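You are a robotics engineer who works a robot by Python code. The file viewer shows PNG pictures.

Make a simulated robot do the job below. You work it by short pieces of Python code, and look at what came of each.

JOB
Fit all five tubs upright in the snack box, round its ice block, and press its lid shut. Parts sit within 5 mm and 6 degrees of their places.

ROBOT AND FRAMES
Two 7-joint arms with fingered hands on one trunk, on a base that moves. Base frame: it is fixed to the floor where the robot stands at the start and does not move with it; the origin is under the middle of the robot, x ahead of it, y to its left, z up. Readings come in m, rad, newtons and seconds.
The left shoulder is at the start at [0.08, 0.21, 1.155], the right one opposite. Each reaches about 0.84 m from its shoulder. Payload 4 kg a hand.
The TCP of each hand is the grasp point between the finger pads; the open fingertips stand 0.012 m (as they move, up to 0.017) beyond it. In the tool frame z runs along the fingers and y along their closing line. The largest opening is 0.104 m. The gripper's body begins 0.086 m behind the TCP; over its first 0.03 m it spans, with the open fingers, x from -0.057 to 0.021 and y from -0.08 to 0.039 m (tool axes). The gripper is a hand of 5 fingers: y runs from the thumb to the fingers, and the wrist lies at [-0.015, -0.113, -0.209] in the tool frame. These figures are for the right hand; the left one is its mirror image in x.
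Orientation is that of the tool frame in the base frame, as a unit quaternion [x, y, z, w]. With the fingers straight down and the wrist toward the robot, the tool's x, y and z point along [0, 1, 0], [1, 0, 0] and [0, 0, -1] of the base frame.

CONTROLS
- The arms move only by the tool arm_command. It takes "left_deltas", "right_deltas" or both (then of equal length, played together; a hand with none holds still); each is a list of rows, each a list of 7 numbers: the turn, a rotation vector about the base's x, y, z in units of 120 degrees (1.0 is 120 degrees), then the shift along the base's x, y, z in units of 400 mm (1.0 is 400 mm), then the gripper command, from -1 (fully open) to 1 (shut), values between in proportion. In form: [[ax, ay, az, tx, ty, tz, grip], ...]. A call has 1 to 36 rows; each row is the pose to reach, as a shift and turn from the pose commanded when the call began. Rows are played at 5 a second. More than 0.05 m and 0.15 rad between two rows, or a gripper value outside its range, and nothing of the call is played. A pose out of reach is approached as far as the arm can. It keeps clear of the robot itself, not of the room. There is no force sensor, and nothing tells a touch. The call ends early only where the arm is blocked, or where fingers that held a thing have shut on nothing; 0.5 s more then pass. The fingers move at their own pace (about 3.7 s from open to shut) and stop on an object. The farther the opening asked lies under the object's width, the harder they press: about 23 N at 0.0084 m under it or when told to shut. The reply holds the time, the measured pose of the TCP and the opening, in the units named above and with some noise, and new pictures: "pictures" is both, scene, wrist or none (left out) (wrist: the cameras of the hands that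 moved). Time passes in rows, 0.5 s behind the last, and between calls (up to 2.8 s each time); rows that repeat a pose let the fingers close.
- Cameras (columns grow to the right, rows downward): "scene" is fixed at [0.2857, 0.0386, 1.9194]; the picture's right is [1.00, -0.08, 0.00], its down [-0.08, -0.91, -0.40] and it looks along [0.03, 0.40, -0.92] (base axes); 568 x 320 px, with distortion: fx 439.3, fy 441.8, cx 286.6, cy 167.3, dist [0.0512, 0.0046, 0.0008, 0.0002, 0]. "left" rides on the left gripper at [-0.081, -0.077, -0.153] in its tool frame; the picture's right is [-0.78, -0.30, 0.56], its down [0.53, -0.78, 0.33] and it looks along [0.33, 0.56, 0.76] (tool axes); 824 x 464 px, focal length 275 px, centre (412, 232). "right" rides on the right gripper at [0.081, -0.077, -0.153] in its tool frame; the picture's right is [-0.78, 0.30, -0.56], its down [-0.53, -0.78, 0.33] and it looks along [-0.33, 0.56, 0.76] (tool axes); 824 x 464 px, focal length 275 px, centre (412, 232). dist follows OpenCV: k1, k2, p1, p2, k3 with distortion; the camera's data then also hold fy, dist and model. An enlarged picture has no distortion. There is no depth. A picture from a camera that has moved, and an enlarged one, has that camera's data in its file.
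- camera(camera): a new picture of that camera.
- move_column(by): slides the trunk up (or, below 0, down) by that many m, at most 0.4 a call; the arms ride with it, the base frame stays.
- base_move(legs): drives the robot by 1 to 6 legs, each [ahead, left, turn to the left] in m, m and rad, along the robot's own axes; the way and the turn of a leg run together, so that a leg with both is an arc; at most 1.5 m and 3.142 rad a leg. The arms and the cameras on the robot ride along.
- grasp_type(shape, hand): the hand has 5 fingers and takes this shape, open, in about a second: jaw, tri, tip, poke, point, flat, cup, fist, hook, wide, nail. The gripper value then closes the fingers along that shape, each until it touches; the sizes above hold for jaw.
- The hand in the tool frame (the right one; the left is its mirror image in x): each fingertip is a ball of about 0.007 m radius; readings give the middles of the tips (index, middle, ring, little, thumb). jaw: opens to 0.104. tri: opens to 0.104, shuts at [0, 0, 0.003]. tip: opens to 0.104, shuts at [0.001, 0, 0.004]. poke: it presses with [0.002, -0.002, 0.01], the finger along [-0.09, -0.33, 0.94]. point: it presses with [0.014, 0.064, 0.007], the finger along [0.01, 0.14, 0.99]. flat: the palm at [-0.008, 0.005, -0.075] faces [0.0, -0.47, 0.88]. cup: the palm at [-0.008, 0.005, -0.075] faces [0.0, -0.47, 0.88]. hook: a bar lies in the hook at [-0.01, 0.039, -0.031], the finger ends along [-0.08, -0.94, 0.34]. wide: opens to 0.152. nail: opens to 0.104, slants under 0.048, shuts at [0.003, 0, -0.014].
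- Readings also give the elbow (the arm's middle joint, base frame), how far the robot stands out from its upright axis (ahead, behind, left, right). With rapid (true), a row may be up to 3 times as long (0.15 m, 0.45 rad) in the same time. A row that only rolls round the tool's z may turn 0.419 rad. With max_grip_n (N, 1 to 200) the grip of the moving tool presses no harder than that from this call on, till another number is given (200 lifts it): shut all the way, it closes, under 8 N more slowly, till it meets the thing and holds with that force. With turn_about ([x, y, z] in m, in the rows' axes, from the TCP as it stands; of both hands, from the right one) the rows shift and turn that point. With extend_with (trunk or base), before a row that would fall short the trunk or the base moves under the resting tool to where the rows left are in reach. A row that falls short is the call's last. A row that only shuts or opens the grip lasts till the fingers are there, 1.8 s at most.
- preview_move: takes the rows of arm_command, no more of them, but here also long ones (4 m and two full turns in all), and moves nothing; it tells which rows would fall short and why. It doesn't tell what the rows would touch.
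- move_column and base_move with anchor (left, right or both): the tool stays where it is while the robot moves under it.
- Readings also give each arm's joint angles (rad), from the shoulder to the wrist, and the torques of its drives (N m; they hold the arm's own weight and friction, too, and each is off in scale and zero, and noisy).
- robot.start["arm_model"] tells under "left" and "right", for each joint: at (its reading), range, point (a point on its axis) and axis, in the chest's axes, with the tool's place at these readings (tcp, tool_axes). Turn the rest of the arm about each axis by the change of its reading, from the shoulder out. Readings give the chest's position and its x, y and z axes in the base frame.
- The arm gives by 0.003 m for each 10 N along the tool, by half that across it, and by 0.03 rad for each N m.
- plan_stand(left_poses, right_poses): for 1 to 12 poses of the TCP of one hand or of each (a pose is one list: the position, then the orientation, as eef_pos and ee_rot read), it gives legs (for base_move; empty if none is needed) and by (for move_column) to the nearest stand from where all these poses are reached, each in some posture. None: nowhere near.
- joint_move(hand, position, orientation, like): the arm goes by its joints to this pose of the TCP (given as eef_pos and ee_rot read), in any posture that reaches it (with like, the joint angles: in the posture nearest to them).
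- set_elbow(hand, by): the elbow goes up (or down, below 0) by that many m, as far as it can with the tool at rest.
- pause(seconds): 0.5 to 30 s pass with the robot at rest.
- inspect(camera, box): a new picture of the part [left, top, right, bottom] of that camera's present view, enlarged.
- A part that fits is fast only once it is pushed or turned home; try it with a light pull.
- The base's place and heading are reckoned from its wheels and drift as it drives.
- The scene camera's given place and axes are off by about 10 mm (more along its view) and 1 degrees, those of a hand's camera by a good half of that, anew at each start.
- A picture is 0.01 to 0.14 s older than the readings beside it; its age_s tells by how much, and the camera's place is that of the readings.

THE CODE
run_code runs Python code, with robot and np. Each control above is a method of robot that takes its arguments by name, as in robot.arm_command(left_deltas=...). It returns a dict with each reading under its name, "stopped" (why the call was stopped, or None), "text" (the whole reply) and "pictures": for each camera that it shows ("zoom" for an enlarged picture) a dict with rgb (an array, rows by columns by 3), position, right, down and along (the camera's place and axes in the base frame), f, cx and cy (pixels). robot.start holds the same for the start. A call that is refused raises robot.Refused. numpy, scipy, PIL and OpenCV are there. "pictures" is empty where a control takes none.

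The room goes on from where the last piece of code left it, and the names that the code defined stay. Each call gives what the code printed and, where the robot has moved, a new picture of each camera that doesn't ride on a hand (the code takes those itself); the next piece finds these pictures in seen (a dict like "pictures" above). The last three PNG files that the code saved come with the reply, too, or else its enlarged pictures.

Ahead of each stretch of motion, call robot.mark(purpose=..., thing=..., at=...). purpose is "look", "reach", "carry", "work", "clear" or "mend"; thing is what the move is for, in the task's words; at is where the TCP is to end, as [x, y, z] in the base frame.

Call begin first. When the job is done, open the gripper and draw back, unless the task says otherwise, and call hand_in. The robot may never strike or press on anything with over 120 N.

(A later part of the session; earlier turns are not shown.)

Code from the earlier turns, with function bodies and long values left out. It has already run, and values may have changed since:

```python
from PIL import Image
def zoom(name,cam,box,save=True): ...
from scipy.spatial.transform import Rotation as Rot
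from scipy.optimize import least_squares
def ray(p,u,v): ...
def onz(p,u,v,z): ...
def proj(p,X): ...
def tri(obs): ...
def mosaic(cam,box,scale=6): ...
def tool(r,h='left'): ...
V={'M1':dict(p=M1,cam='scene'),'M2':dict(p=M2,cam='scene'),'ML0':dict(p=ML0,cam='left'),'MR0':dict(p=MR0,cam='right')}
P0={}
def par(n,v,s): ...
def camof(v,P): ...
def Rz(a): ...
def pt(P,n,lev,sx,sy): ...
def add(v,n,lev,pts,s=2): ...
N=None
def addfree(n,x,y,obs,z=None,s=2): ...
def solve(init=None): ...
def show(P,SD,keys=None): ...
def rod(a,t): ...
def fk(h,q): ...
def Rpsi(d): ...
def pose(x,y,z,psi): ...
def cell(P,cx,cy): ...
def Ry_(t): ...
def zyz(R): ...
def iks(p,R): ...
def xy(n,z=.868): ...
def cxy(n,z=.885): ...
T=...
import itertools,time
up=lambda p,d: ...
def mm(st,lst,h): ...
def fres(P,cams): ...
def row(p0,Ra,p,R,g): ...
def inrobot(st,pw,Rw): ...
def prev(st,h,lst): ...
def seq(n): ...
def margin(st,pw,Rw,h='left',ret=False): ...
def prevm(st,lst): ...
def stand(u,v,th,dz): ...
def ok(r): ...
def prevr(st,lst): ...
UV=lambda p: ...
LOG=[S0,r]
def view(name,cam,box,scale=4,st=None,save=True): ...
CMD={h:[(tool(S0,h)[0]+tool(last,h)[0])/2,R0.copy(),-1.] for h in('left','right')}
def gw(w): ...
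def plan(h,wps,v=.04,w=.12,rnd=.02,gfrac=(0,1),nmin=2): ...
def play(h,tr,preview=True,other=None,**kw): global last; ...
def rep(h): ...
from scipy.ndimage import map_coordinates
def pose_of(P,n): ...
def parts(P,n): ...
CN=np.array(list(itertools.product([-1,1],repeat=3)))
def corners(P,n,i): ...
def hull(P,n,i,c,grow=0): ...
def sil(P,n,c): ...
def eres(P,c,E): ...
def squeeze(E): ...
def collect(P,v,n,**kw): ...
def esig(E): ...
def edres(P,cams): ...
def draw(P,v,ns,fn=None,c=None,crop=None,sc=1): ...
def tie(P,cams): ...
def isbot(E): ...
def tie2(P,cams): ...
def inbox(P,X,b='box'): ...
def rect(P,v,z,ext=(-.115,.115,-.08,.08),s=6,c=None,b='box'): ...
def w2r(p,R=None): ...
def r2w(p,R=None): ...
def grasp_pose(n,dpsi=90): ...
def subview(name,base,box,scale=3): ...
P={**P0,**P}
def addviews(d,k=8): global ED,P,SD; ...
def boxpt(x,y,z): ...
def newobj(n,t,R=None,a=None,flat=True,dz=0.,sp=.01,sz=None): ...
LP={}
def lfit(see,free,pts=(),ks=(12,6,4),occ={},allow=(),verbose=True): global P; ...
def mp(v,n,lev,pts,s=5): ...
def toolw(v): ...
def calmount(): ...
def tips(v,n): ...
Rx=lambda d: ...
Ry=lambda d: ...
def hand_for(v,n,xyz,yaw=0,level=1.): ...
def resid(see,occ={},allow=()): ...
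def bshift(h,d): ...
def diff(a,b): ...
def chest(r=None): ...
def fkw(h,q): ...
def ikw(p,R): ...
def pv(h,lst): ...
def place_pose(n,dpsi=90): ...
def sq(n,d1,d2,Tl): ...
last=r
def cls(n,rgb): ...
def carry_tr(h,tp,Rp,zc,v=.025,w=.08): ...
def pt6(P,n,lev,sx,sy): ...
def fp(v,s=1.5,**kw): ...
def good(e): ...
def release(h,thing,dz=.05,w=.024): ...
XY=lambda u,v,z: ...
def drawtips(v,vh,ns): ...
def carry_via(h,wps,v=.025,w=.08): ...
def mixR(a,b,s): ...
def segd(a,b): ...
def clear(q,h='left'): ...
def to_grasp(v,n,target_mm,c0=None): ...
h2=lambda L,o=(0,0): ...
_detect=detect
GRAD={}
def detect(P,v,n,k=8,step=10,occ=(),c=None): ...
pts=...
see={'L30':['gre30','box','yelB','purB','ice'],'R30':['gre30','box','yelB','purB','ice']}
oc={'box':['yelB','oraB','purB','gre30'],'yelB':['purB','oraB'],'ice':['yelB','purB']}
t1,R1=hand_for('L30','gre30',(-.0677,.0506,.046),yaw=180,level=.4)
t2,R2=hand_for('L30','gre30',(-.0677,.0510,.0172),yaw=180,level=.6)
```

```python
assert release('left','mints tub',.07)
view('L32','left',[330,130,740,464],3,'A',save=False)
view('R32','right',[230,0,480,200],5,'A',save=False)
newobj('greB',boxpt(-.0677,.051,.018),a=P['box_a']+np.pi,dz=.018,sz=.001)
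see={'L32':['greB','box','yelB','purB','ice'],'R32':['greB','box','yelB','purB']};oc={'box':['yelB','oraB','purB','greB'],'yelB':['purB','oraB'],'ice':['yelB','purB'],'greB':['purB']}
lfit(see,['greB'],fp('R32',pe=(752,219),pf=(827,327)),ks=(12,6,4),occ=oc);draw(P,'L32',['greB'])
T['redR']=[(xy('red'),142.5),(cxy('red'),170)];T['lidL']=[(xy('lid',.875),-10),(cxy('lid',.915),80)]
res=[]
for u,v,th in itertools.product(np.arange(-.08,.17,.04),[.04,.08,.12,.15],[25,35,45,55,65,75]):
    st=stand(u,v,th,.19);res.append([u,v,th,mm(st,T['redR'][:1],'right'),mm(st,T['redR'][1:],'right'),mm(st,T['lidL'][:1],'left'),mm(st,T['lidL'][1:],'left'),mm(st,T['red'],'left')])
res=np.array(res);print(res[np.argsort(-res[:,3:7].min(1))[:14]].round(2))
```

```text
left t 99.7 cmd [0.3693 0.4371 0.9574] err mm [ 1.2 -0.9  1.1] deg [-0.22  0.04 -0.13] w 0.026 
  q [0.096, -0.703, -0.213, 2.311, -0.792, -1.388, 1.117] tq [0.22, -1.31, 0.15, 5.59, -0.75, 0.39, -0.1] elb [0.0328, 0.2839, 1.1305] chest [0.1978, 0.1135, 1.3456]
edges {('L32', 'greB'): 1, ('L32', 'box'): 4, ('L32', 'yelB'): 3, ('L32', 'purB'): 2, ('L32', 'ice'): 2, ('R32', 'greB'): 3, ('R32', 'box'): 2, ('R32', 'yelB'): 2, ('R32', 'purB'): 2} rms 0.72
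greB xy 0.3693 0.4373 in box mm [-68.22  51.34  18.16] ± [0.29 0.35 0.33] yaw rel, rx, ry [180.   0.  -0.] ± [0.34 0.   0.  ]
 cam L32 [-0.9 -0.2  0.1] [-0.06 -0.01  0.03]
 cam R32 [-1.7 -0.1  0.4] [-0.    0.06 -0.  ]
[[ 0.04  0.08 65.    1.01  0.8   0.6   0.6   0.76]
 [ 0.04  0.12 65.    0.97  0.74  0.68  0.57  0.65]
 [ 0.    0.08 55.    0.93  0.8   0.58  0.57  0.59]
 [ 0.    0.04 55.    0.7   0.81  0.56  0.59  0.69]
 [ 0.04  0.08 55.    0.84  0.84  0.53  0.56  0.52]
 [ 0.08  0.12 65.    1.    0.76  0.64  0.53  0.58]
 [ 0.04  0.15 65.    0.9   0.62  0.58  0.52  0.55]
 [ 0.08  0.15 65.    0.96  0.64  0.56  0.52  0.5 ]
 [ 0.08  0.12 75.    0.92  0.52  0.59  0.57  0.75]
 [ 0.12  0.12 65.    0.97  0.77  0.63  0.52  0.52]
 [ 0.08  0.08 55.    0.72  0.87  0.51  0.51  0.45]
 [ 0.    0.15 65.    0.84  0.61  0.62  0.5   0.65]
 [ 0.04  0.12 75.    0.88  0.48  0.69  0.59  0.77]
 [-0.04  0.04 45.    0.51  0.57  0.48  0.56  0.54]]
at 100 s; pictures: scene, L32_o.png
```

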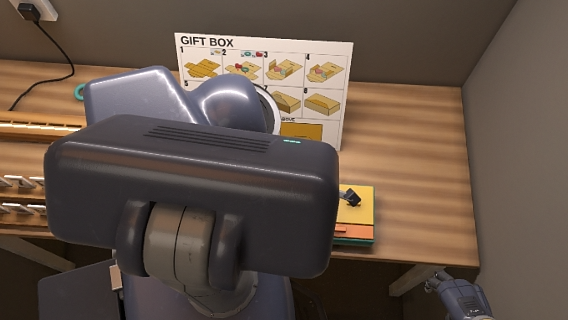

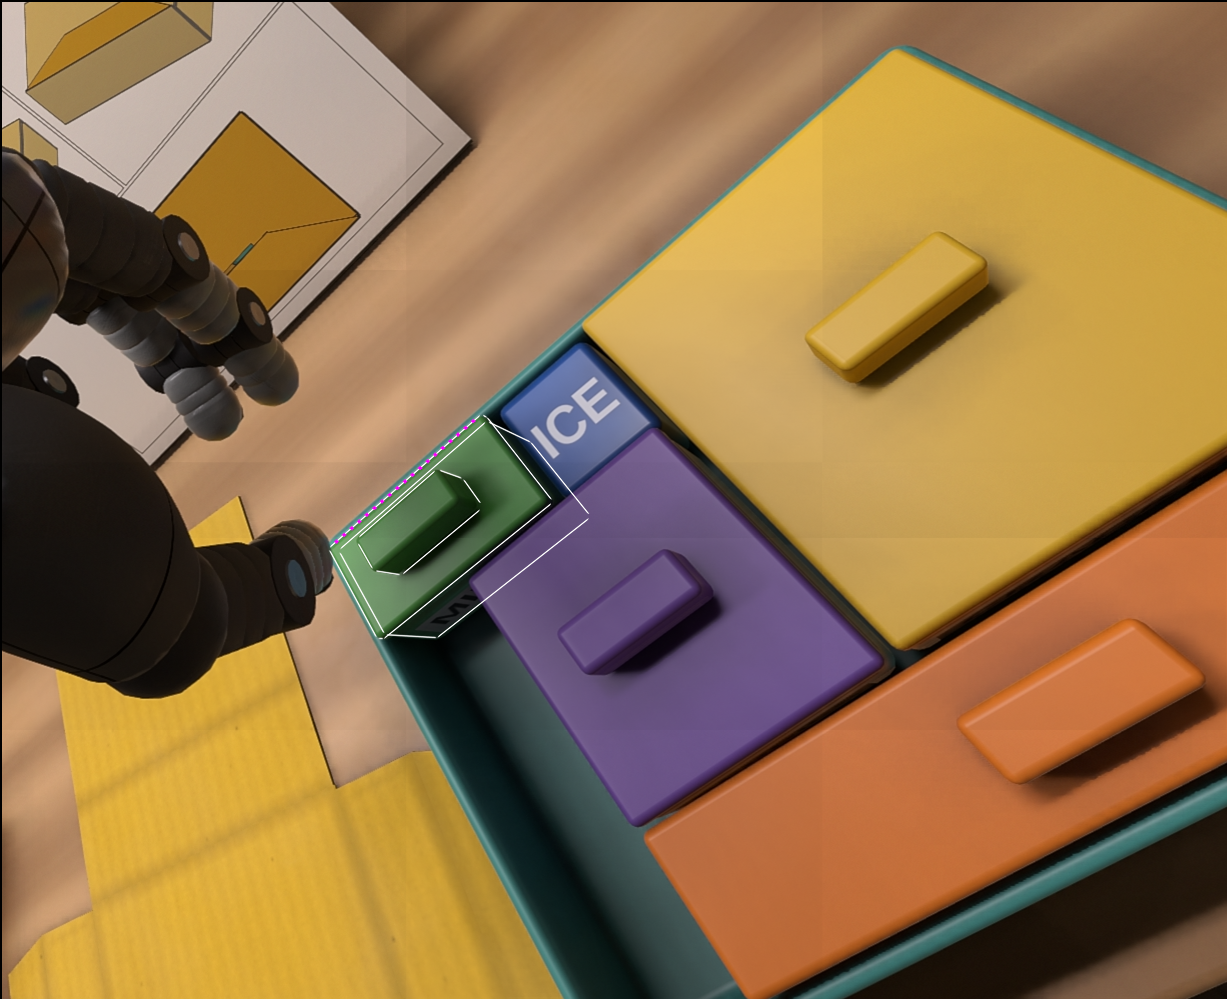

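```python
stB=stand(.03,.08,60,.19);cur=np.array(last['robot x, y, heading']);tb=w2r([stB[0],stB[1],0]);dth=np.radians(60)-cur[2]
def asnow(p,R): Q=Rz(-dth);return np.r_[cur[:2],0]+Q@(p-tb),Q@R
def fine(h,lst,n=34):
    sv=CMD[h];wps=[(*asnow(p,R),0) for p,R in lst]
    for v in(.04,.05,.06,.07,.09):
        tr=plan(h,wps,v=v,w=v*3,rnd=0)
        if len(tr)<=36: break
    return v,pv(h,[(p,R) for p,R,_ in tr])
print(fine('right',sq('red',90,180,Rx(-4))))
a,Ra=w2r([P['lid_x'],P['lid_y'],.877],Rpsi(-10.3));b,Rb=w2r(boxpt(0,0,.095),Rpsi(79.7))
print(fine('left',[(up(a,.08),Ra),(a,Ra),(up(a,.08),Ra),(XY(-.12,.5,.97),Rpsi(10)),(up(b,.05),Rb),(b,Rb)]))
d=Rz(-cur[2]-dth/2)@np.r_[tb[:2]-cur[:2],0]/np.sinc(dth/2/np.pi);print(d,dth)
for s in(.25,.5,.75,1):
    bp=np.r_[cur[:2],0]+Rz(cur[2]+dth*s/2)@d*s*np.sinc(dth*s/2/np.pi)
    print(s,UV(bp),[UV(bp+Rz(dth*s)@(CMD[h][0]-np.r_[cur[:2],0])).round(3) for h in CMD])
```

```text
(0.04, 'every row is in reach')
(0.05, 'left hand would fall short: row 32, 33, 34, 35 (row 32: the arm would meet the other arm; short by 0.047 m and 0.122 rad; the last pose is in reach with the trunk moved by 0.05 m; with extend_with the robot looks for a place from which the rows are in reach)')
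[-0.154   0.0512  0.    ] 0.8731975511965977
0.25 [0.1268 0.1433 0.    ] [array([0.167, 0.508, 0.957]), array([0.491, 0.294, 1.   ])]
0.5 [0.089 0.129 0.   ] [array([0.049, 0.493, 0.957]), array([0.412, 0.355, 1.   ])]
0.75 [0.055  0.1069 0.    ] [array([-0.063,  0.454,  0.957]), array([0.321, 0.398, 1.   ])]
1 [0.0267 0.0779 0.    ] [array([-0.163,  0.391,  0.957]), array([0.223, 0.419, 1.   ])]
at 100 s; pictures: scene
```

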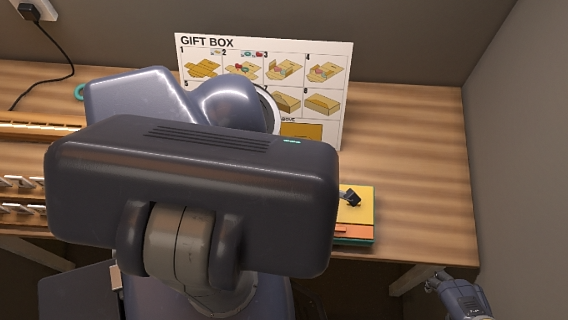

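```python
g,Rg=grasp_pose('red')
robot.mark(purpose='reach',thing='ginger tub',at=g.tolist())
before=last
r=robot.base_move(legs=[[float(d[0]),float(d[1]),float(dth)]]);last=r;LOG.append(r);print(r['stopped'],r['robot x, y, heading'],r['time_s'])
ST='B'
for k,s in(('x',.015),('y',.015),('a',.03)): par('B_'+k,P['A_'+k],s)
P={**P0,**P}
for c in ['left','right']:
    p=robot.camera(camera=c)['pictures'][c];Image.fromarray(p['rgb']).save(c+'.png')
```

```text
None [0.0444, 0.067, 1.069] 102.5
at 103 s; pictures: scene, left.png, right.png
```

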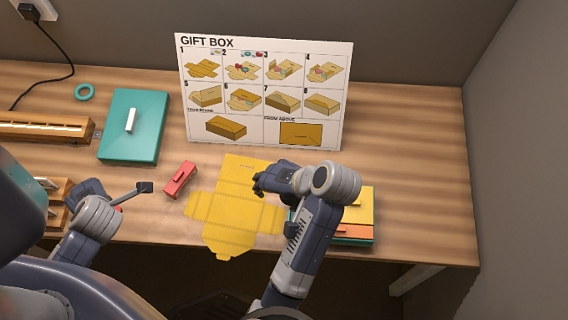

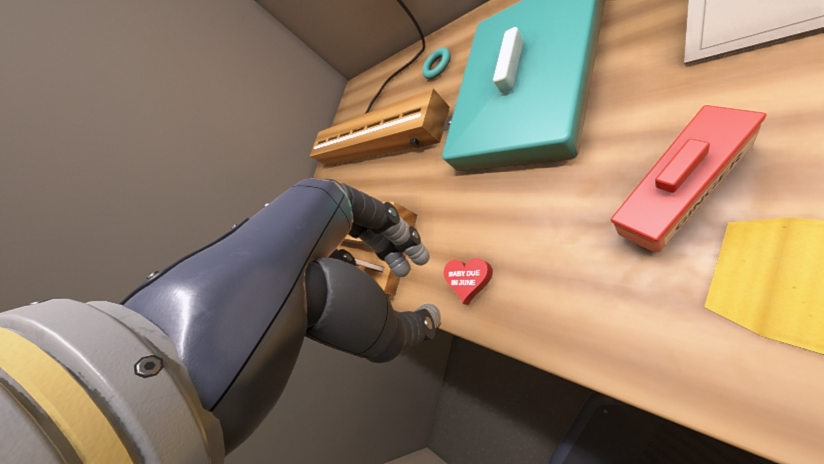

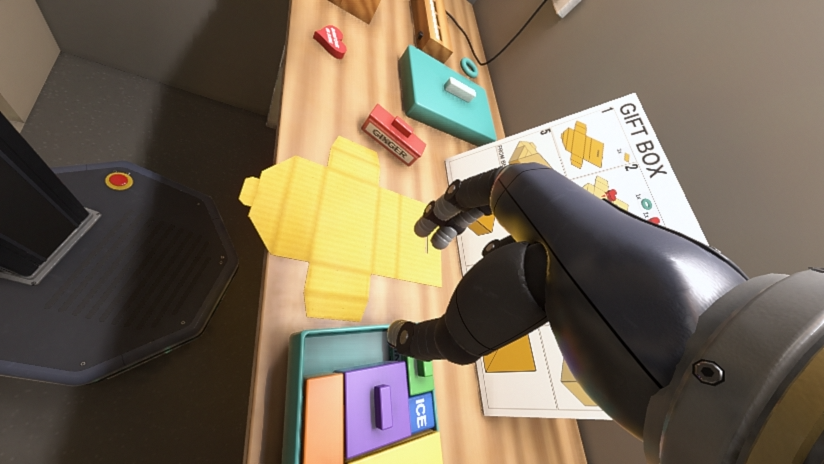

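```python
view('L33','left',[420,0,824,320],3,'B')
view('R33','right',[270,30,510,464],3,'B')
view('M33','scene',[85,80,215,210],6)
```

```text
at 103 s; pictures: L33.png, R33.png, M33.png
```

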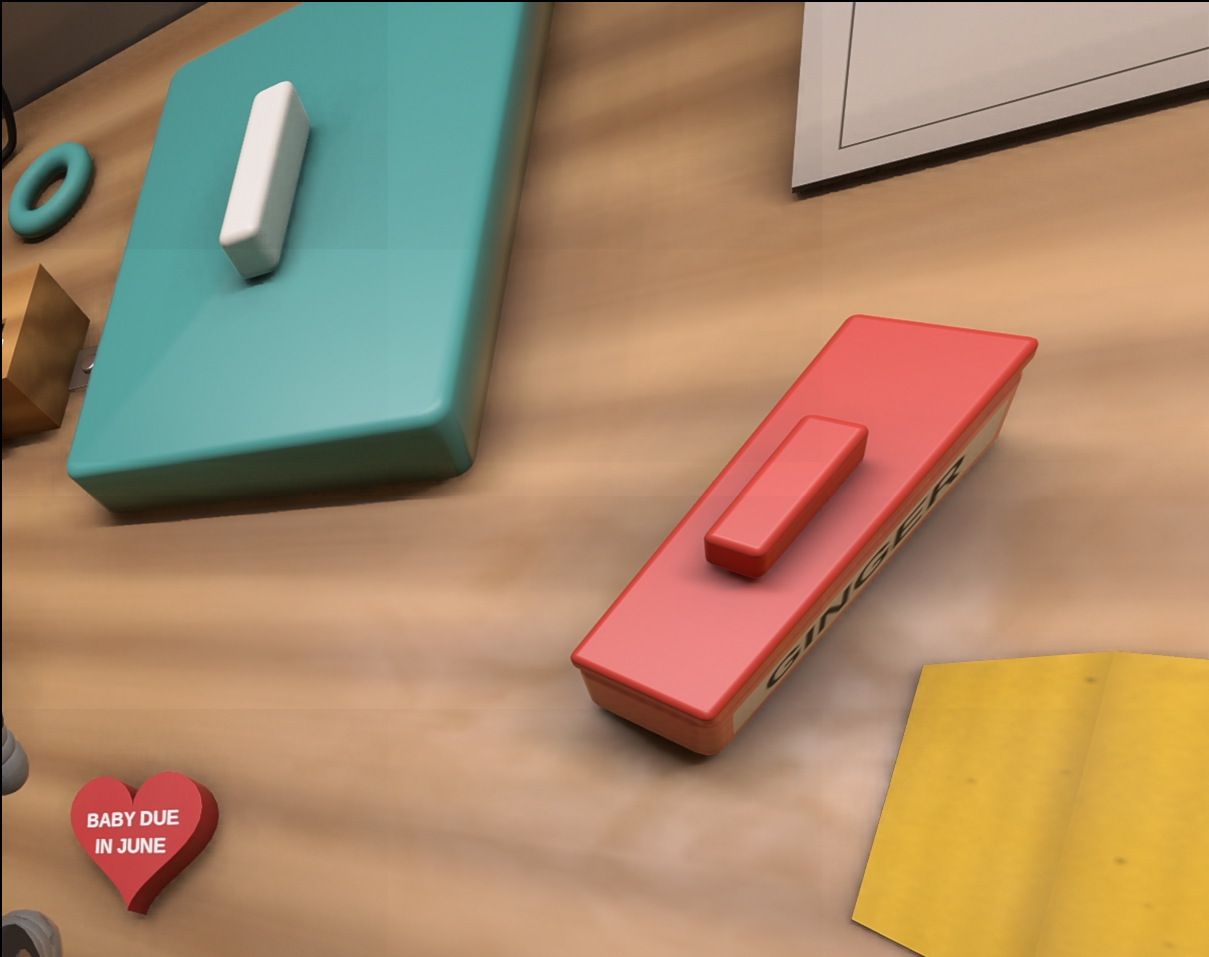

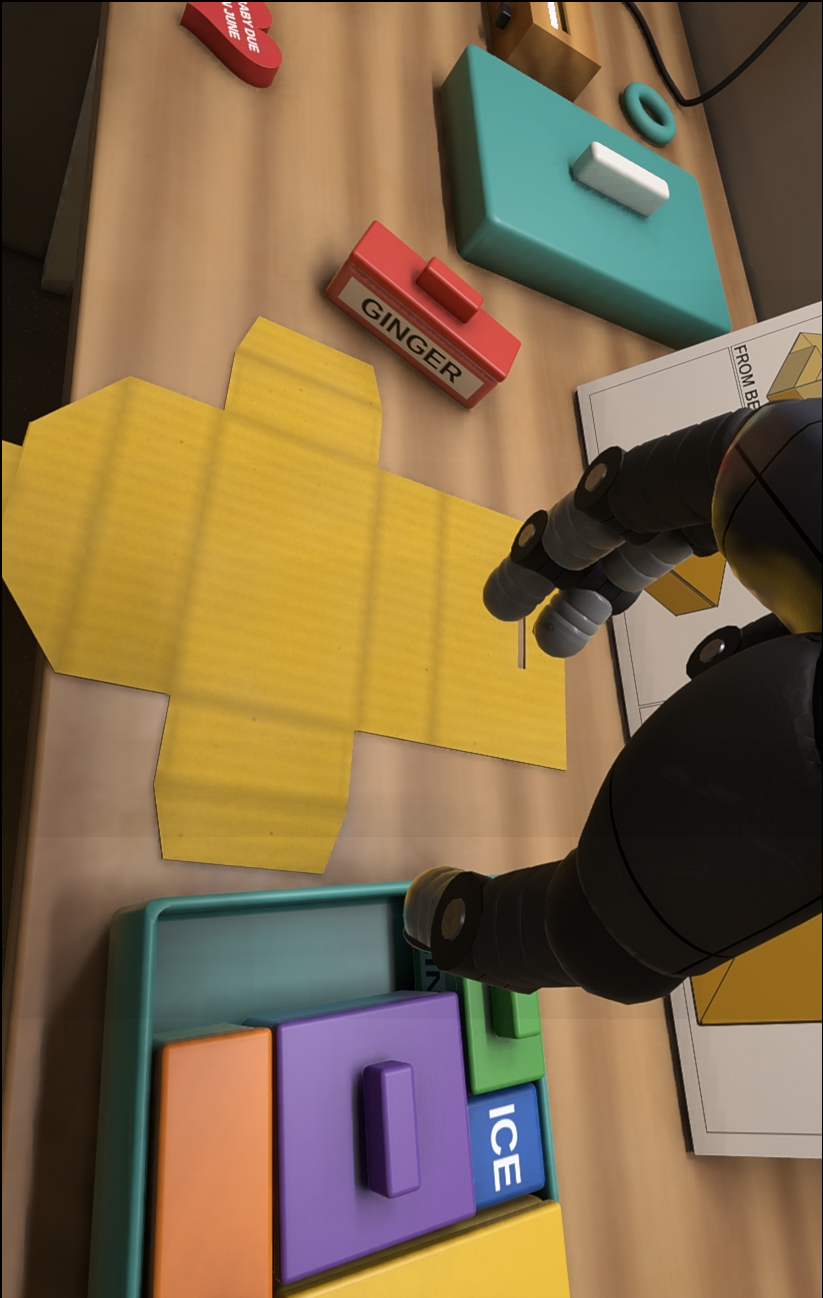

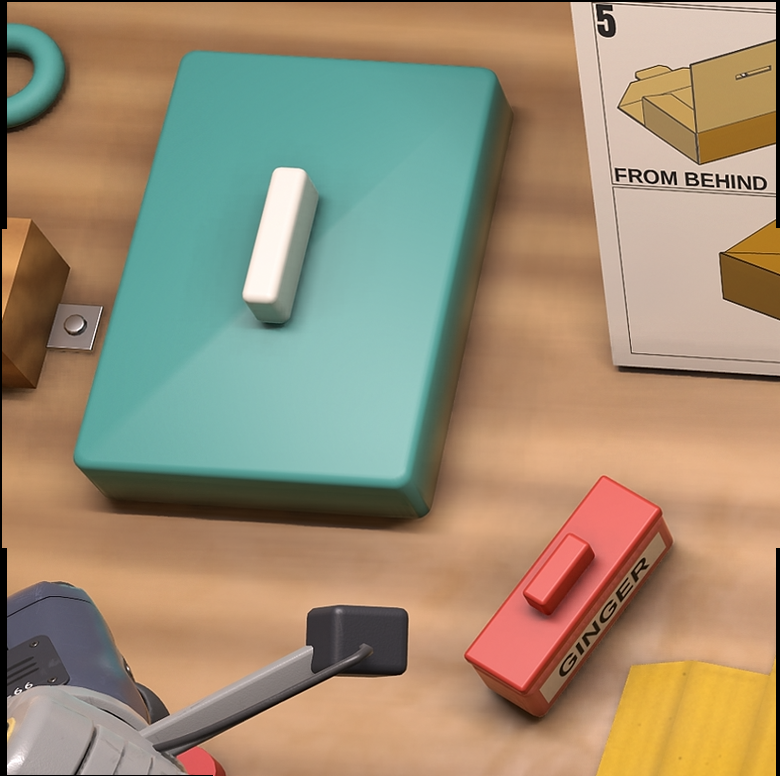

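```python
def lfit(see,free,pts=(),ks=(12,6,4),occ={},allow=(),extra={},verbose=True):
    global P
    P={**P0,**{k:v[0] for k,v in extra.items()},**P};names=[f'{n}_{k}' for n in free for k in('x','y','a','dz','rx','ry')]
    pri={k:LP[k] for k in names};pri.update(extra)
    for v in see:
        o=V[v].get('own')
        if o:
            for i in range(3): pri[f'{o}_t{i}']=(0,.0012);pri[f'{o}_r{i}']=(0,.002)
    names=list(pri);x0,sg=np.array([pri[k] for k in names]).T
    for k in ([0] if pts else [])+list(ks):
        E=[e for v in see for n in see[v] for e in collect(P,v,n,k=k,occ=[m for m in occ.get(n,[]) if m!=n]) if good(e) and not(n[:3]=='ora' and e[2]==1) or n in allow] if k else []
        def res(x):
            Q={**P,**dict(zip(names,x))};cams={v:camof(V[v],Q) for v in see}
            return np.concatenate([(x-x0)/sg]+[eres(Q,cams[e[0]],e)/(1.2 if isbot(e) else .7) for e in E]+[(proj(cams[v],pt6(Q,n,lev,*c))[0]-q)/s for v,n,lev,c,q,s in pts])
        so=least_squares(res,[P[k] for k in names],x_scale=np.minimum(sg,.01),loss='soft_l1',f_scale=1.5);P.update(zip(names,so.x))
    sd=dict(zip(names,np.sqrt(np.diag(np.linalg.inv(so.jac.T@so.jac)))))
    if verbose:
        print('edges',{(v,n):sum(e[0]==v and e[1]==n for e in E) for v in see for n in see[v]},'rms',np.sqrt(np.mean(so.fun[len(names):]**2)).round(2))
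        for n in free:
            print(n,'xy',round(P[n+'_x'],4),round(P[n+'_y'],4),'in box mm',(inbox(P,pose_of(P,n)[0])*1000).round(2),'±',np.round([sd[f'{n}_{k}']*1000 for k in('x','y','dz')],2),'yaw rel, rx, ry',np.degrees([P[n+'_a']-P['box_a'],P[n+'_rx'],P[n+'_ry']]).round(2),'±',np.degrees([sd[f'{n}_{k}'] for k in('a','rx','ry')]).round(2))
        for o in {V[v].get('own') for v in see}-{None}: print(' cam',o,np.round([P[f'{o}_t{i}']*1000 for i in range(3)],1),np.degrees([P[f'{o}_r{i}'] for i in range(3)]).round(2))
        if extra: show({k:P[k] for k in extra},sd)
ex={'B_x':(P['A_x'],.015),'B_y':(P['A_y'],.015),'B_a':(0,.03),'y8_x':(.07,1),'y8_y':(.47,1),'y9_x':(.05,1),'y9_y':(.41,1),'pg_x':(.07,1),'pg_y':(.63,1),'pg_z':(P['pf_z'],.0005),
    'lid_L':(.22,.01),'lid_W':(.152,.01),'hlid':(.038,.01),'rlid':(.004,.0007),'lhl':(.07,.005),'lhw':(.015,.003),'hlh':(.021,.005)}
P={**{k:v[0] for k,v in ex.items()},**P}
newobj('red1',[P['red_x'],P['red_y']],a=P['red_a']);newobj('lid1',[P['lid_x'],P['lid_y']],a=P['lid_a'])
pts=mp('L33','red1','top',[(567,658),(853,313),(1042,338),(712,720)],4)+mp('R33','red1','top',[(375,219),(522,343),(504,376),(355,249)],3)
pts+=fp('R33',y1=(323,873),y2=(162,858),y3=(566,769),y5=(354,731),y6=(170,694),y7=(131,376),pe=(700,1024),pf=(706,1132),y8=(373,366),y9=(259,316),pg=(589,394))+fp('M3',y8=(244,278),y9=(202,410))+fp('L33',y8=(923,665),y9=(851,919),pg=(840,149))+fp('M33',y8=(632,665),pg=(630,352))
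pts+=mp('M33','lid1','top',[(72,468),(183,50),(496,68),(411,487)],6)+mp('M33','lid1','bot',[(107,502),N,(514,110),(429,519)],3)+mp('L33','lid1','top',[(64,477),(174,71),N,(448,415)],6)+mp('L33','lid1','bot',[(112,513),N,N,(472,475)],3)
pts+=mp('L33','lid1','htop',[(218,245),(256,92),(291,78),(252,237)],2.5)+mp('L33','lid1','hbot',[(243,280),N,(311,122),(278,272)],2.5)+mp('R33','lid1','top',[(469,42),(695,175),N,(490,222)],6)+mp('R33','lid1','bot',[(441,88),N,N,(459,258)],3)+mp('R33','lid1','htop',[(594,140),(669,182),N,N],2.5)+mp('M33','lid1','htop',[(242,303),(274,167),(307,169),(276,306)],2)
see={'L33':['red1','lid1'],'R33':['red1','lid1','box','purB','yelB'],'M33':['red1','lid1'],'M3':['red1']};oc={'box':['yelB','oraB','purB','greB']}
lfit(see,['red1','lid1'],pts,ks=(6,4),occ=oc,extra=ex);resid(see,oc)
for v in('L33','M33'): draw(P,v,see[v])
```

```text
edges {('L33', 'red1'): 2, ('L33', 'lid1'): 2, ('R33', 'red1'): 4, ('R33', 'lid1'): 2, ('R33', 'box'): 2, ('R33', 'purB'): 2, ('R33', 'yelB'): 1, ('M33', 'red1'): 2, ('M33', 'lid1'): 2, ('M3', 'red1'): 2} rms 0.71
red1 xy 0.0496 0.5102 in box mm [-395.85   65.35    0.  ] ± [0.14 0.15 0.01] yaw rel, rx, ry [62.9 -0.  -0. ] ± [0.14 0.   0.  ]
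lid1 xy -0.0732 0.6846 in box mm [-548.07  214.7    -0.  ] ± [0.31 0.45 0.01] yaw rel, rx, ry [90.12 -0.    0.  ] ± [0.12 0.   0.  ]
 cam L33 [-0.9  0.4  0.5] [0.15 0.11 0.04]
 cam R33 [ 0.9 -0.4  1. ] [ 0.02  0.04 -0.04]
B_x 0.8±1.2; B_y 1.5±1.0; B_a -0.34±0.09°; y8_x 71.3±0.2; y8_y 482.0±0.3; y9_x 51.7±0.3; y9_y 422.2±0.4; pg_x 76.1±0.3; pg_y 631.4±0.6; pg_z 832.8±0.5; lid_L 219.1±0.8; lid_W 151.5±0.7; hlid 35.3±0.7; rlid 3.5±0.7; lhl 70.0±0.7; lhw 14.2±0.6; hlh 21.5±0.6
L33 red1 [(0, [0, 1, 1], [0.1, 0.1]), (0, [1, 0, 1], [0.1, 0.2])]
L33 lid1 [(0, [0, 1, 1], [0.0, -0.2]), (0, [1, 0, 1], [-0.2, -0.2])]
R33 red1 [(0, [1, 0, 1], [0.4, 0.2, 0.2]), (0, [-1, 0, 1], [0.7, 0.4, 0.6]), (0, [0, 1, 1], [-0.3, -0.3]), (2, [0, 1, 1], [0.4, 0.4])]
R33 lid1 [(0, [0, 1, 1], [-0.1, -0.6]), (0, [1, 0, 1], [0.0, -0.3])]
R33 box [(0, [-1, 0, 1], [0.0, -0.1]), (0, [0, 1, 1], [0.5, 0.6])]
R33 purB [(0, [1, 0, 1], [0.5, -0.3]), (0, [0, 1, 1], [-0.7, -1.4])]
R33 yelB [(0, [0, 1, 1], [-0.0, 0.0])]
M33 red1 [(0, [0, 1, 1], [-0.1, -0.1]), (0, [1, 0, 1], [0.4, -0.1])]
M33 lid1 [(0, [0, 1, 1], [0.9, 0.4]), (0, [1, 0, 1], [0.7, 0.1])]
M3 red1 [(0, [0, 1, 1], [0.0, 0.1]), (0, [1, 0, 1], [0.4, -0.2])]
at 103 s; pictures: L33_o.png, M33_o.png
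```

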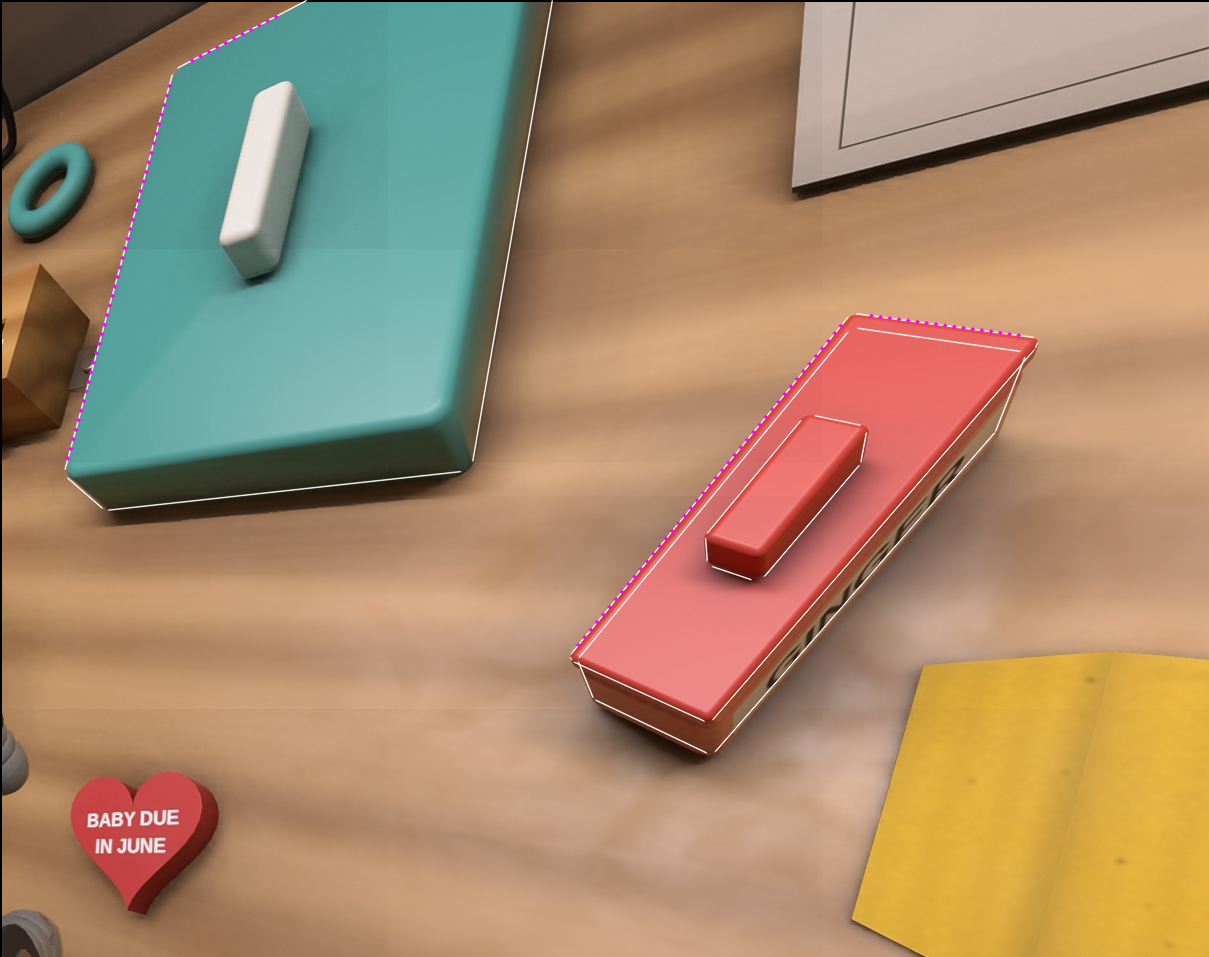

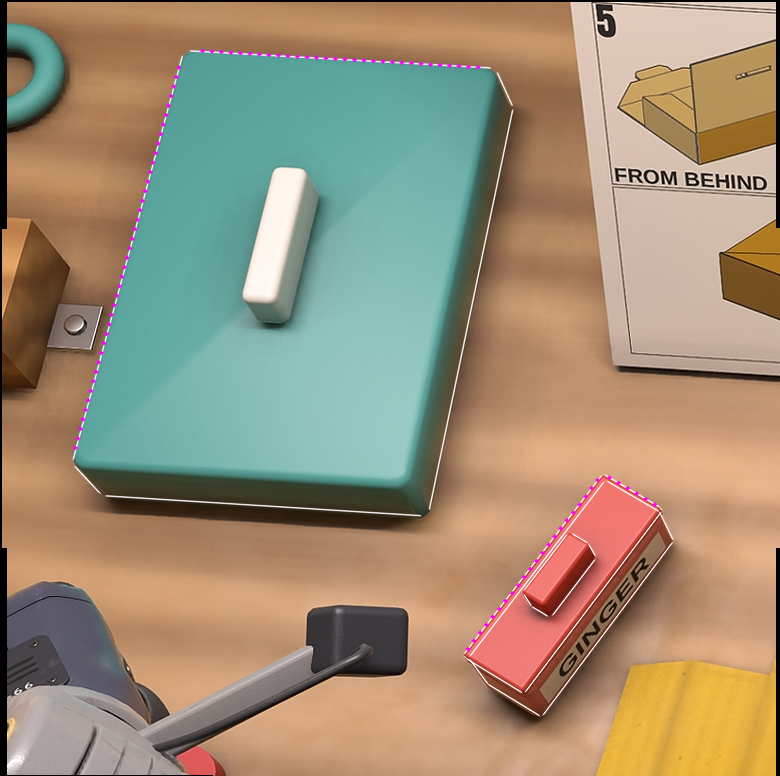

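```python
dh=last['robot x, y, heading'][2]-before['robot x, y, heading'][2]
for h,v in(('left','L33'),('right','R33')):
    p1,R1=tool(last,h);p2,R2=w2r(*toolw(v));b0=np.r_[before['robot x, y, heading'][:2],0];b1=np.r_[last['robot x, y, heading'][:2],0]
    p3=b1+Rz(dh)@(CMD[h][0]-b0);R3=Rz(dh)@CMD[h][1];print(h,p1,p2,p3,np.degrees(Rot.from_matrix(R1@R3.T).as_rotvec()))
    CMD[h][:2]=[p3,R3]
g,Rg=grasp_pose('red1');Rg=Rg@Rx(-3.5)
trl=plan('left',[(XY(-.2,.55,1.04),Rpsi(-14)@Rx(-2.5),gw(.036))],v=.04,w=.13)
trr=plan('right',[(up(g,.06)+[.015,-.006,0],Rg,gw(.03)),(up(g,.018),Rg,gw(.028))],v=.025)
trr=[tuple(CMD['right'])]*max(0,len(trl)-len(trr))+trr;print(len(trl),len(trr))
robot.mark(purpose='reach',thing='ginger tub',at=g.tolist())
assert play('right',trr,other=trl);print(last['right_fingertips'])
view('R34','right',[240,120,530,400],4,'B',save=False)
view('L34','left',[360,130,520,290],6,'B',save=False)
view('M34','scene',[135,145,230,210],6,save=False)
see={'R34':['red1','lid1']}
lfit(see,[],ks=(18,8,4));resid(see);tips('R34','red1')
drawtips('R34','R34',['red1']);drawtips('M34','R34',['red1'])
p=robot.camera(camera='left')['pictures']['left'];Image.fromarray(p['rgb']).save('left.png')
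```

```text
left [-0.0967  0.4068  0.9564] [-0.0958  0.4064  0.9575] [-0.0939  0.4065  0.9574] [-0.2005 -0.1314 -0.0879]
right [0.29   0.3712 0.9992] [0.2917 0.3714 0.9993] [0.2923 0.3734 1.    ] [-0.      0.     -0.3034]
21 21
right t 107.9 cmd [0.0458 0.5089 0.8888] err mm [-1.9 -2.5 -0.5] deg [-0.11 -0.13  0.13] w 0.0293 
  q [-1.037, 0.501, 0.428, 1.098, 0.333, -1.077, -0.908] tq [1.37, 11.69, -0.09, 5.49, 0.46, 0.65, 0.0] elb [0.1937, 0.1439, 1.0707] chest [0.0441, 0.0714, 1.3465]
left t 107.9 cmd [-0.0984  0.5769  1.04  ] err mm [-1.6 -1.1  0.7] deg [-0.29  0.41 -0.23] w 0.0334 
  q [-1.592, -1.016, 1.812, 1.515, 1.677, -1.646, -1.384] tq [0.41, -9.16, 4.06, 3.08, 0.98, 0.2, -0.13] elb [-0.328, 0.3488, 1.1814] chest [0.0441, 0.0714, 1.3465]
[[0.0091, 0.0209, 0.0038], [-0.0084, 0.0205, 0.0039], [-0.0246, -0.0081, -0.0561], [-0.0359, -0.0086, -0.0619], [0.0004, -0.0225, 0.0029]]
edges {('R34', 'red1'): 1, ('R34', 'lid1'): 2} rms 0.16
 cam R34 [0.8 0.7 1. ] [ 0.11  0.   -0.07]
R34 red1 [(0, [0, 1, 1], [-0.1, 0.1])]
R34 lid1 [(0, [0, 1, 1], [0.2, -0.1]), (0, [1, 0, 1], [-0.1, -0.1])]
TCP in red1 [-2.7  1.6 66.5] tips [[-11.8, 22.7, 63.9], [5.7, 22.3, 63.7], [22.0, -9.7, 122.0], [33.3, -10.5, 127.7], [-3.1, -20.7, 62.3]]
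at 108 s; pictures: scene, R34_o.png, M34_o.png, left.png
```

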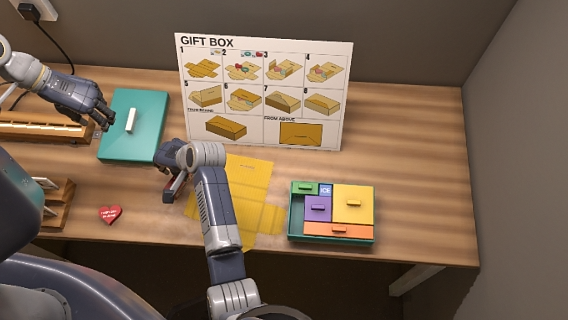

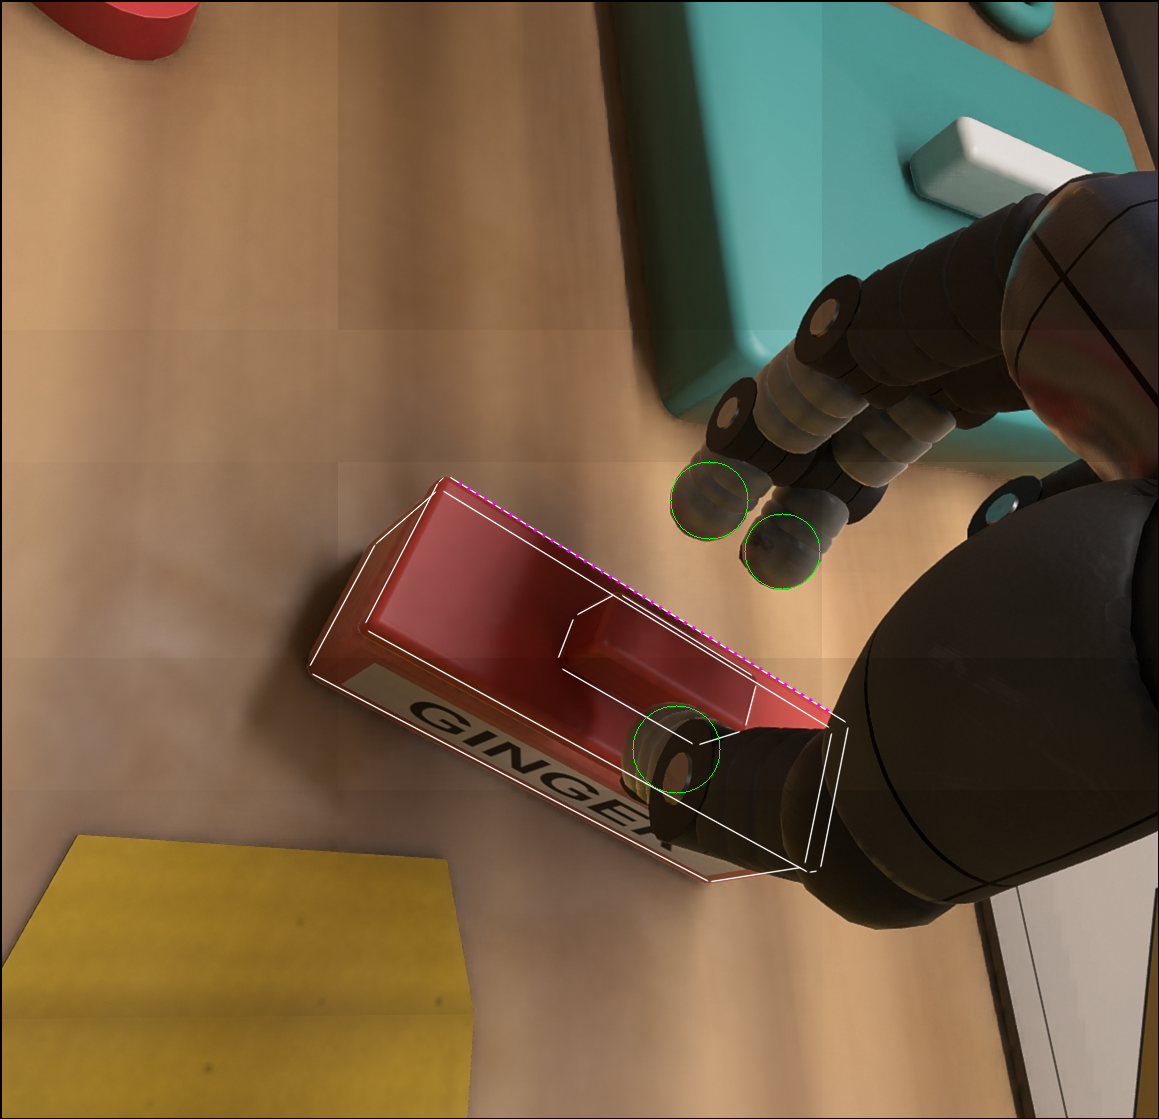

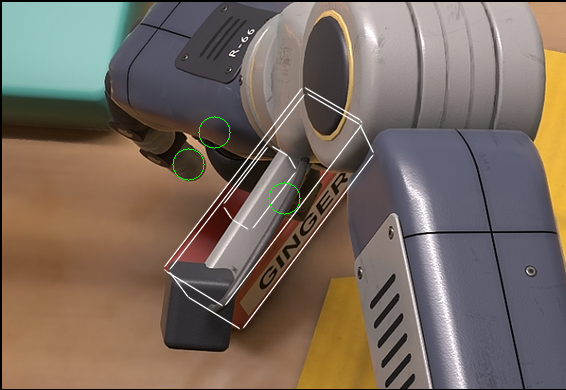

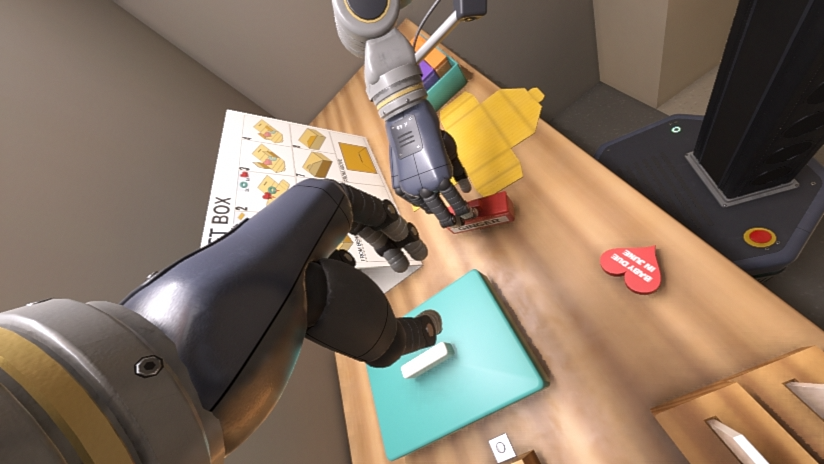

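```python
lfit(see,[],fp('R34',y8=(447,859),y9=(78,835))+mp('R34','red1','top',[(444,474),N,N,N],3),ks=(6,4));tips('R34','red1')
p,R=toolw('R34');e=Rot.from_matrix(R@(Rpsi(np.degrees(P['red1_a'])+90)@Rx(-3.5)).T).as_rotvec();print(np.degrees(e))
Rg=Rz(-e[2])@CMD['right'][1]
g=to_grasp('R34','red1',[0,.8,47.2]);print(g)
robot.mark(purpose='reach',thing='ginger tub',at=g.tolist())
tr=[(p,R,gw(.019)) for p,R,_ in plan('right',[(g,Rg,0)],v=.012)]
assert play('right',tr+[(g,Rg,1.)],max_grip_n=10);print(last['right_fingertips'])
view('R35','right',[240,100,530,400],4,'B',save=False)
view('L35','left',[400,150,540,270],6,'B',save=False);view('M35','scene',[135,145,230,210],6,save=False)
newobj('red35',[P['red1_x'],P['red1_y']],a=P['red1_a'],sp=.002)
GRAD['R35','red35']={(1,-1,1,0):None,(1,1,-1,0):None}
see={'R35':['red35','lid1'],'M35':['red35']}
lfit(see,['red35'],ks=(18,8,4));resid(see);tips('R35','red35')
drawtips('R35','R35',['red35']);drawtips('L35','R35',['red35'])
```

```text
edges {('R34', 'red1'): 1, ('R34', 'lid1'): 2} rms 0.42
 cam R34 [0.9 0.7 1.3] [ 0.09 -0.   -0.07]
TCP in red1 [-2.8  1.5 66.6] tips [[-11.9, 22.6, 64.1], [5.6, 22.2, 63.9], [21.9, -9.8, 122.1], [33.3, -10.6, 127.9], [-3.2, -20.8, 62.5]]
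[-0.1948 -0.0931  0.0413]
[0.048  0.5107 0.8693]
right t 109.8 cmd [0.048  0.5107 0.8693] err mm [-1.3 -2.4 -0.3] deg [-0.16 -0.29  0.17] w 0.0176 
  q [-1.018, 0.506, 0.428, 1.03, 0.351, -1.026, -0.949] tq [1.14, 10.78, 0.1, 4.83, 0.33, 0.47, -0.03] elb [0.1961, 0.1457, 1.0747] chest [0.0441, 0.0712, 1.3465]
[[0.0074, 0.0128, 0.003], [-0.0087, 0.0136, 0.0034], [-0.0246, -0.0069, -0.0608], [-0.0365, -0.0068, -0.0669], [-0.0002, -0.0122, 0.0018]]
edges {('R35', 'red35'): 3, ('R35', 'lid1'): 1, ('M35', 'red35'): 1} rms 0.91
red35 xy 0.047 0.5106 in box mm [-398.5    65.26    0.  ] ± [0.65 0.84 0.01] yaw rel, rx, ry [62.93  0.    0.  ] ± [0.2 0.  0. ]
 cam R35 [ 0.3 -0.4  0.2] [0.04 0.   0.01]
R35 red35 [(0, [0, 1, 1], [0.0, 0.2]), (1, [1, -1, 0], [-0.9, 1.2]), (1, [-1, 1, 0], [1.2, -0.9])]
R35 lid1 [(0, [0, 1, 1], [-0.3, 0.1])]
M35 red35 [(0, [0, 1, 1], [0.1, -0.1])]
TCP in red35 [ 1.8 -1.1 47.2] tips [[-5.6, 11.8, 45.0], [10.5, 12.7, 44.6], [26.5, -11.4, 107.5], [38.4, -11.6, 113.6], [2.1, -13.2, 44.7]]
at 110 s; pictures: scene, R35_o.png, L35_o.png
```

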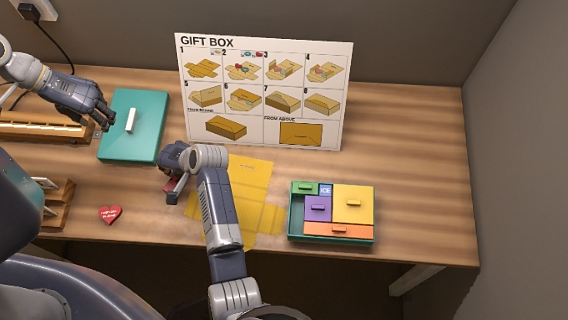

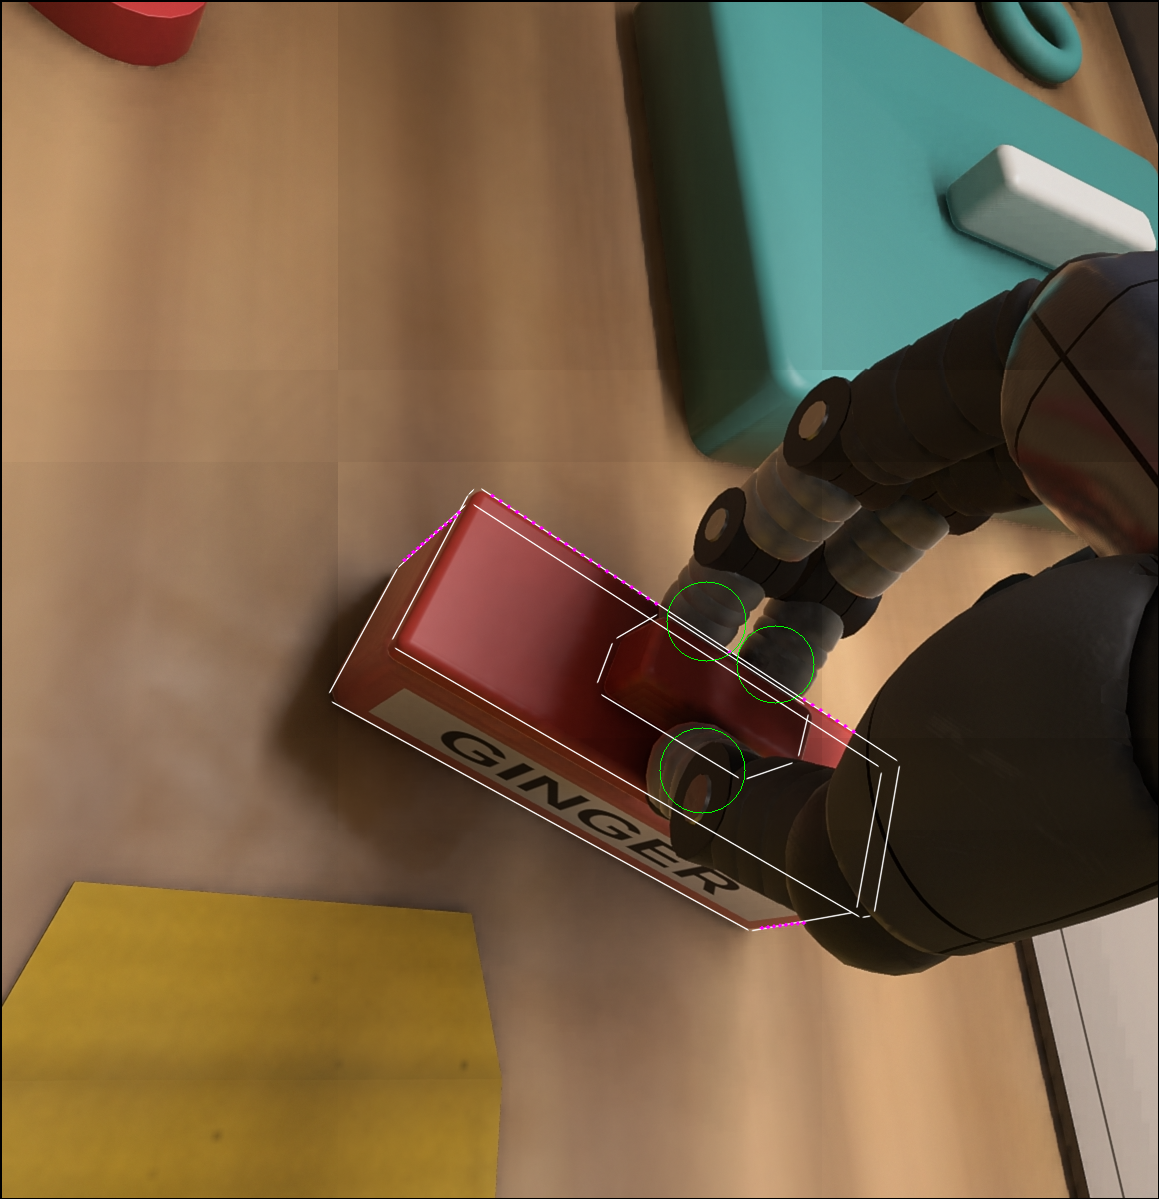

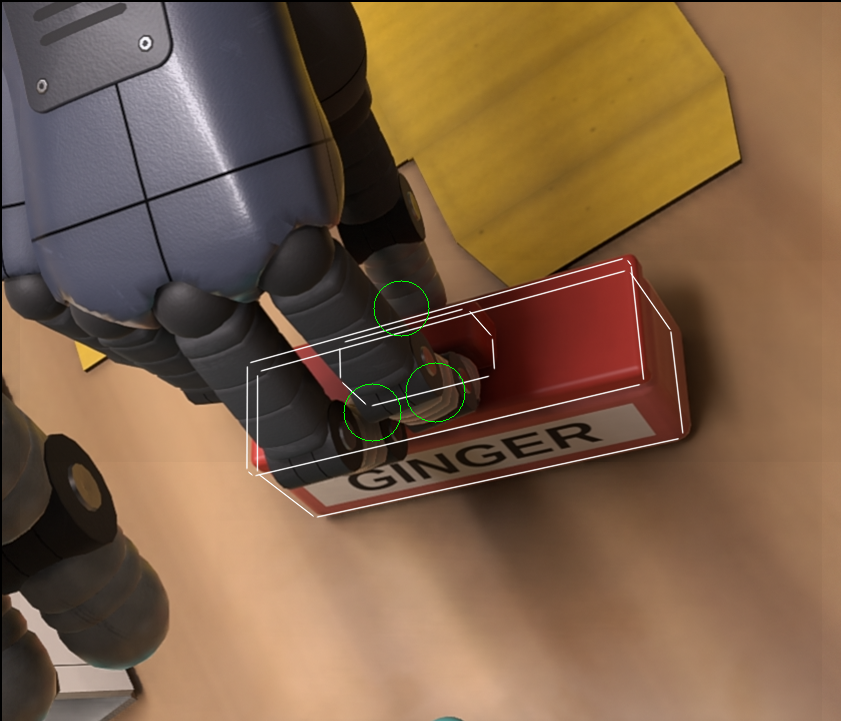

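```python
r=robot.pause(seconds=.5);last=r;LOG.append(r);rep('right');print(r['right_fingertips'])
view('R36','right',[240,100,530,400],4,'B',save=False);diff('R35','R36')
```

```text
right t 110.3 cmd [0.048  0.5107 0.8693] err mm [-1.5 -2.3 -0. ] deg [-0.16 -0.29  0.17] w 0.0151 
  q [-1.018, 0.506, 0.428, 1.03, 0.353, -1.026, -0.949] tq [1.08, 9.66, -0.1, 5.07, 0.22, 0.37, -0.05] elb [0.1961, 0.1457, 1.0747] chest [0.0441, 0.0712, 1.3465]
[[0.0084, 0.0127, 0.0038], [-0.0087, 0.0136, 0.0034], [-0.0246, -0.0069, -0.0608], [-0.0365, -0.0068, -0.0669], [-0.0006, -0.0122, 0.002]]
at 110 s; pictures: scene, d.png
```

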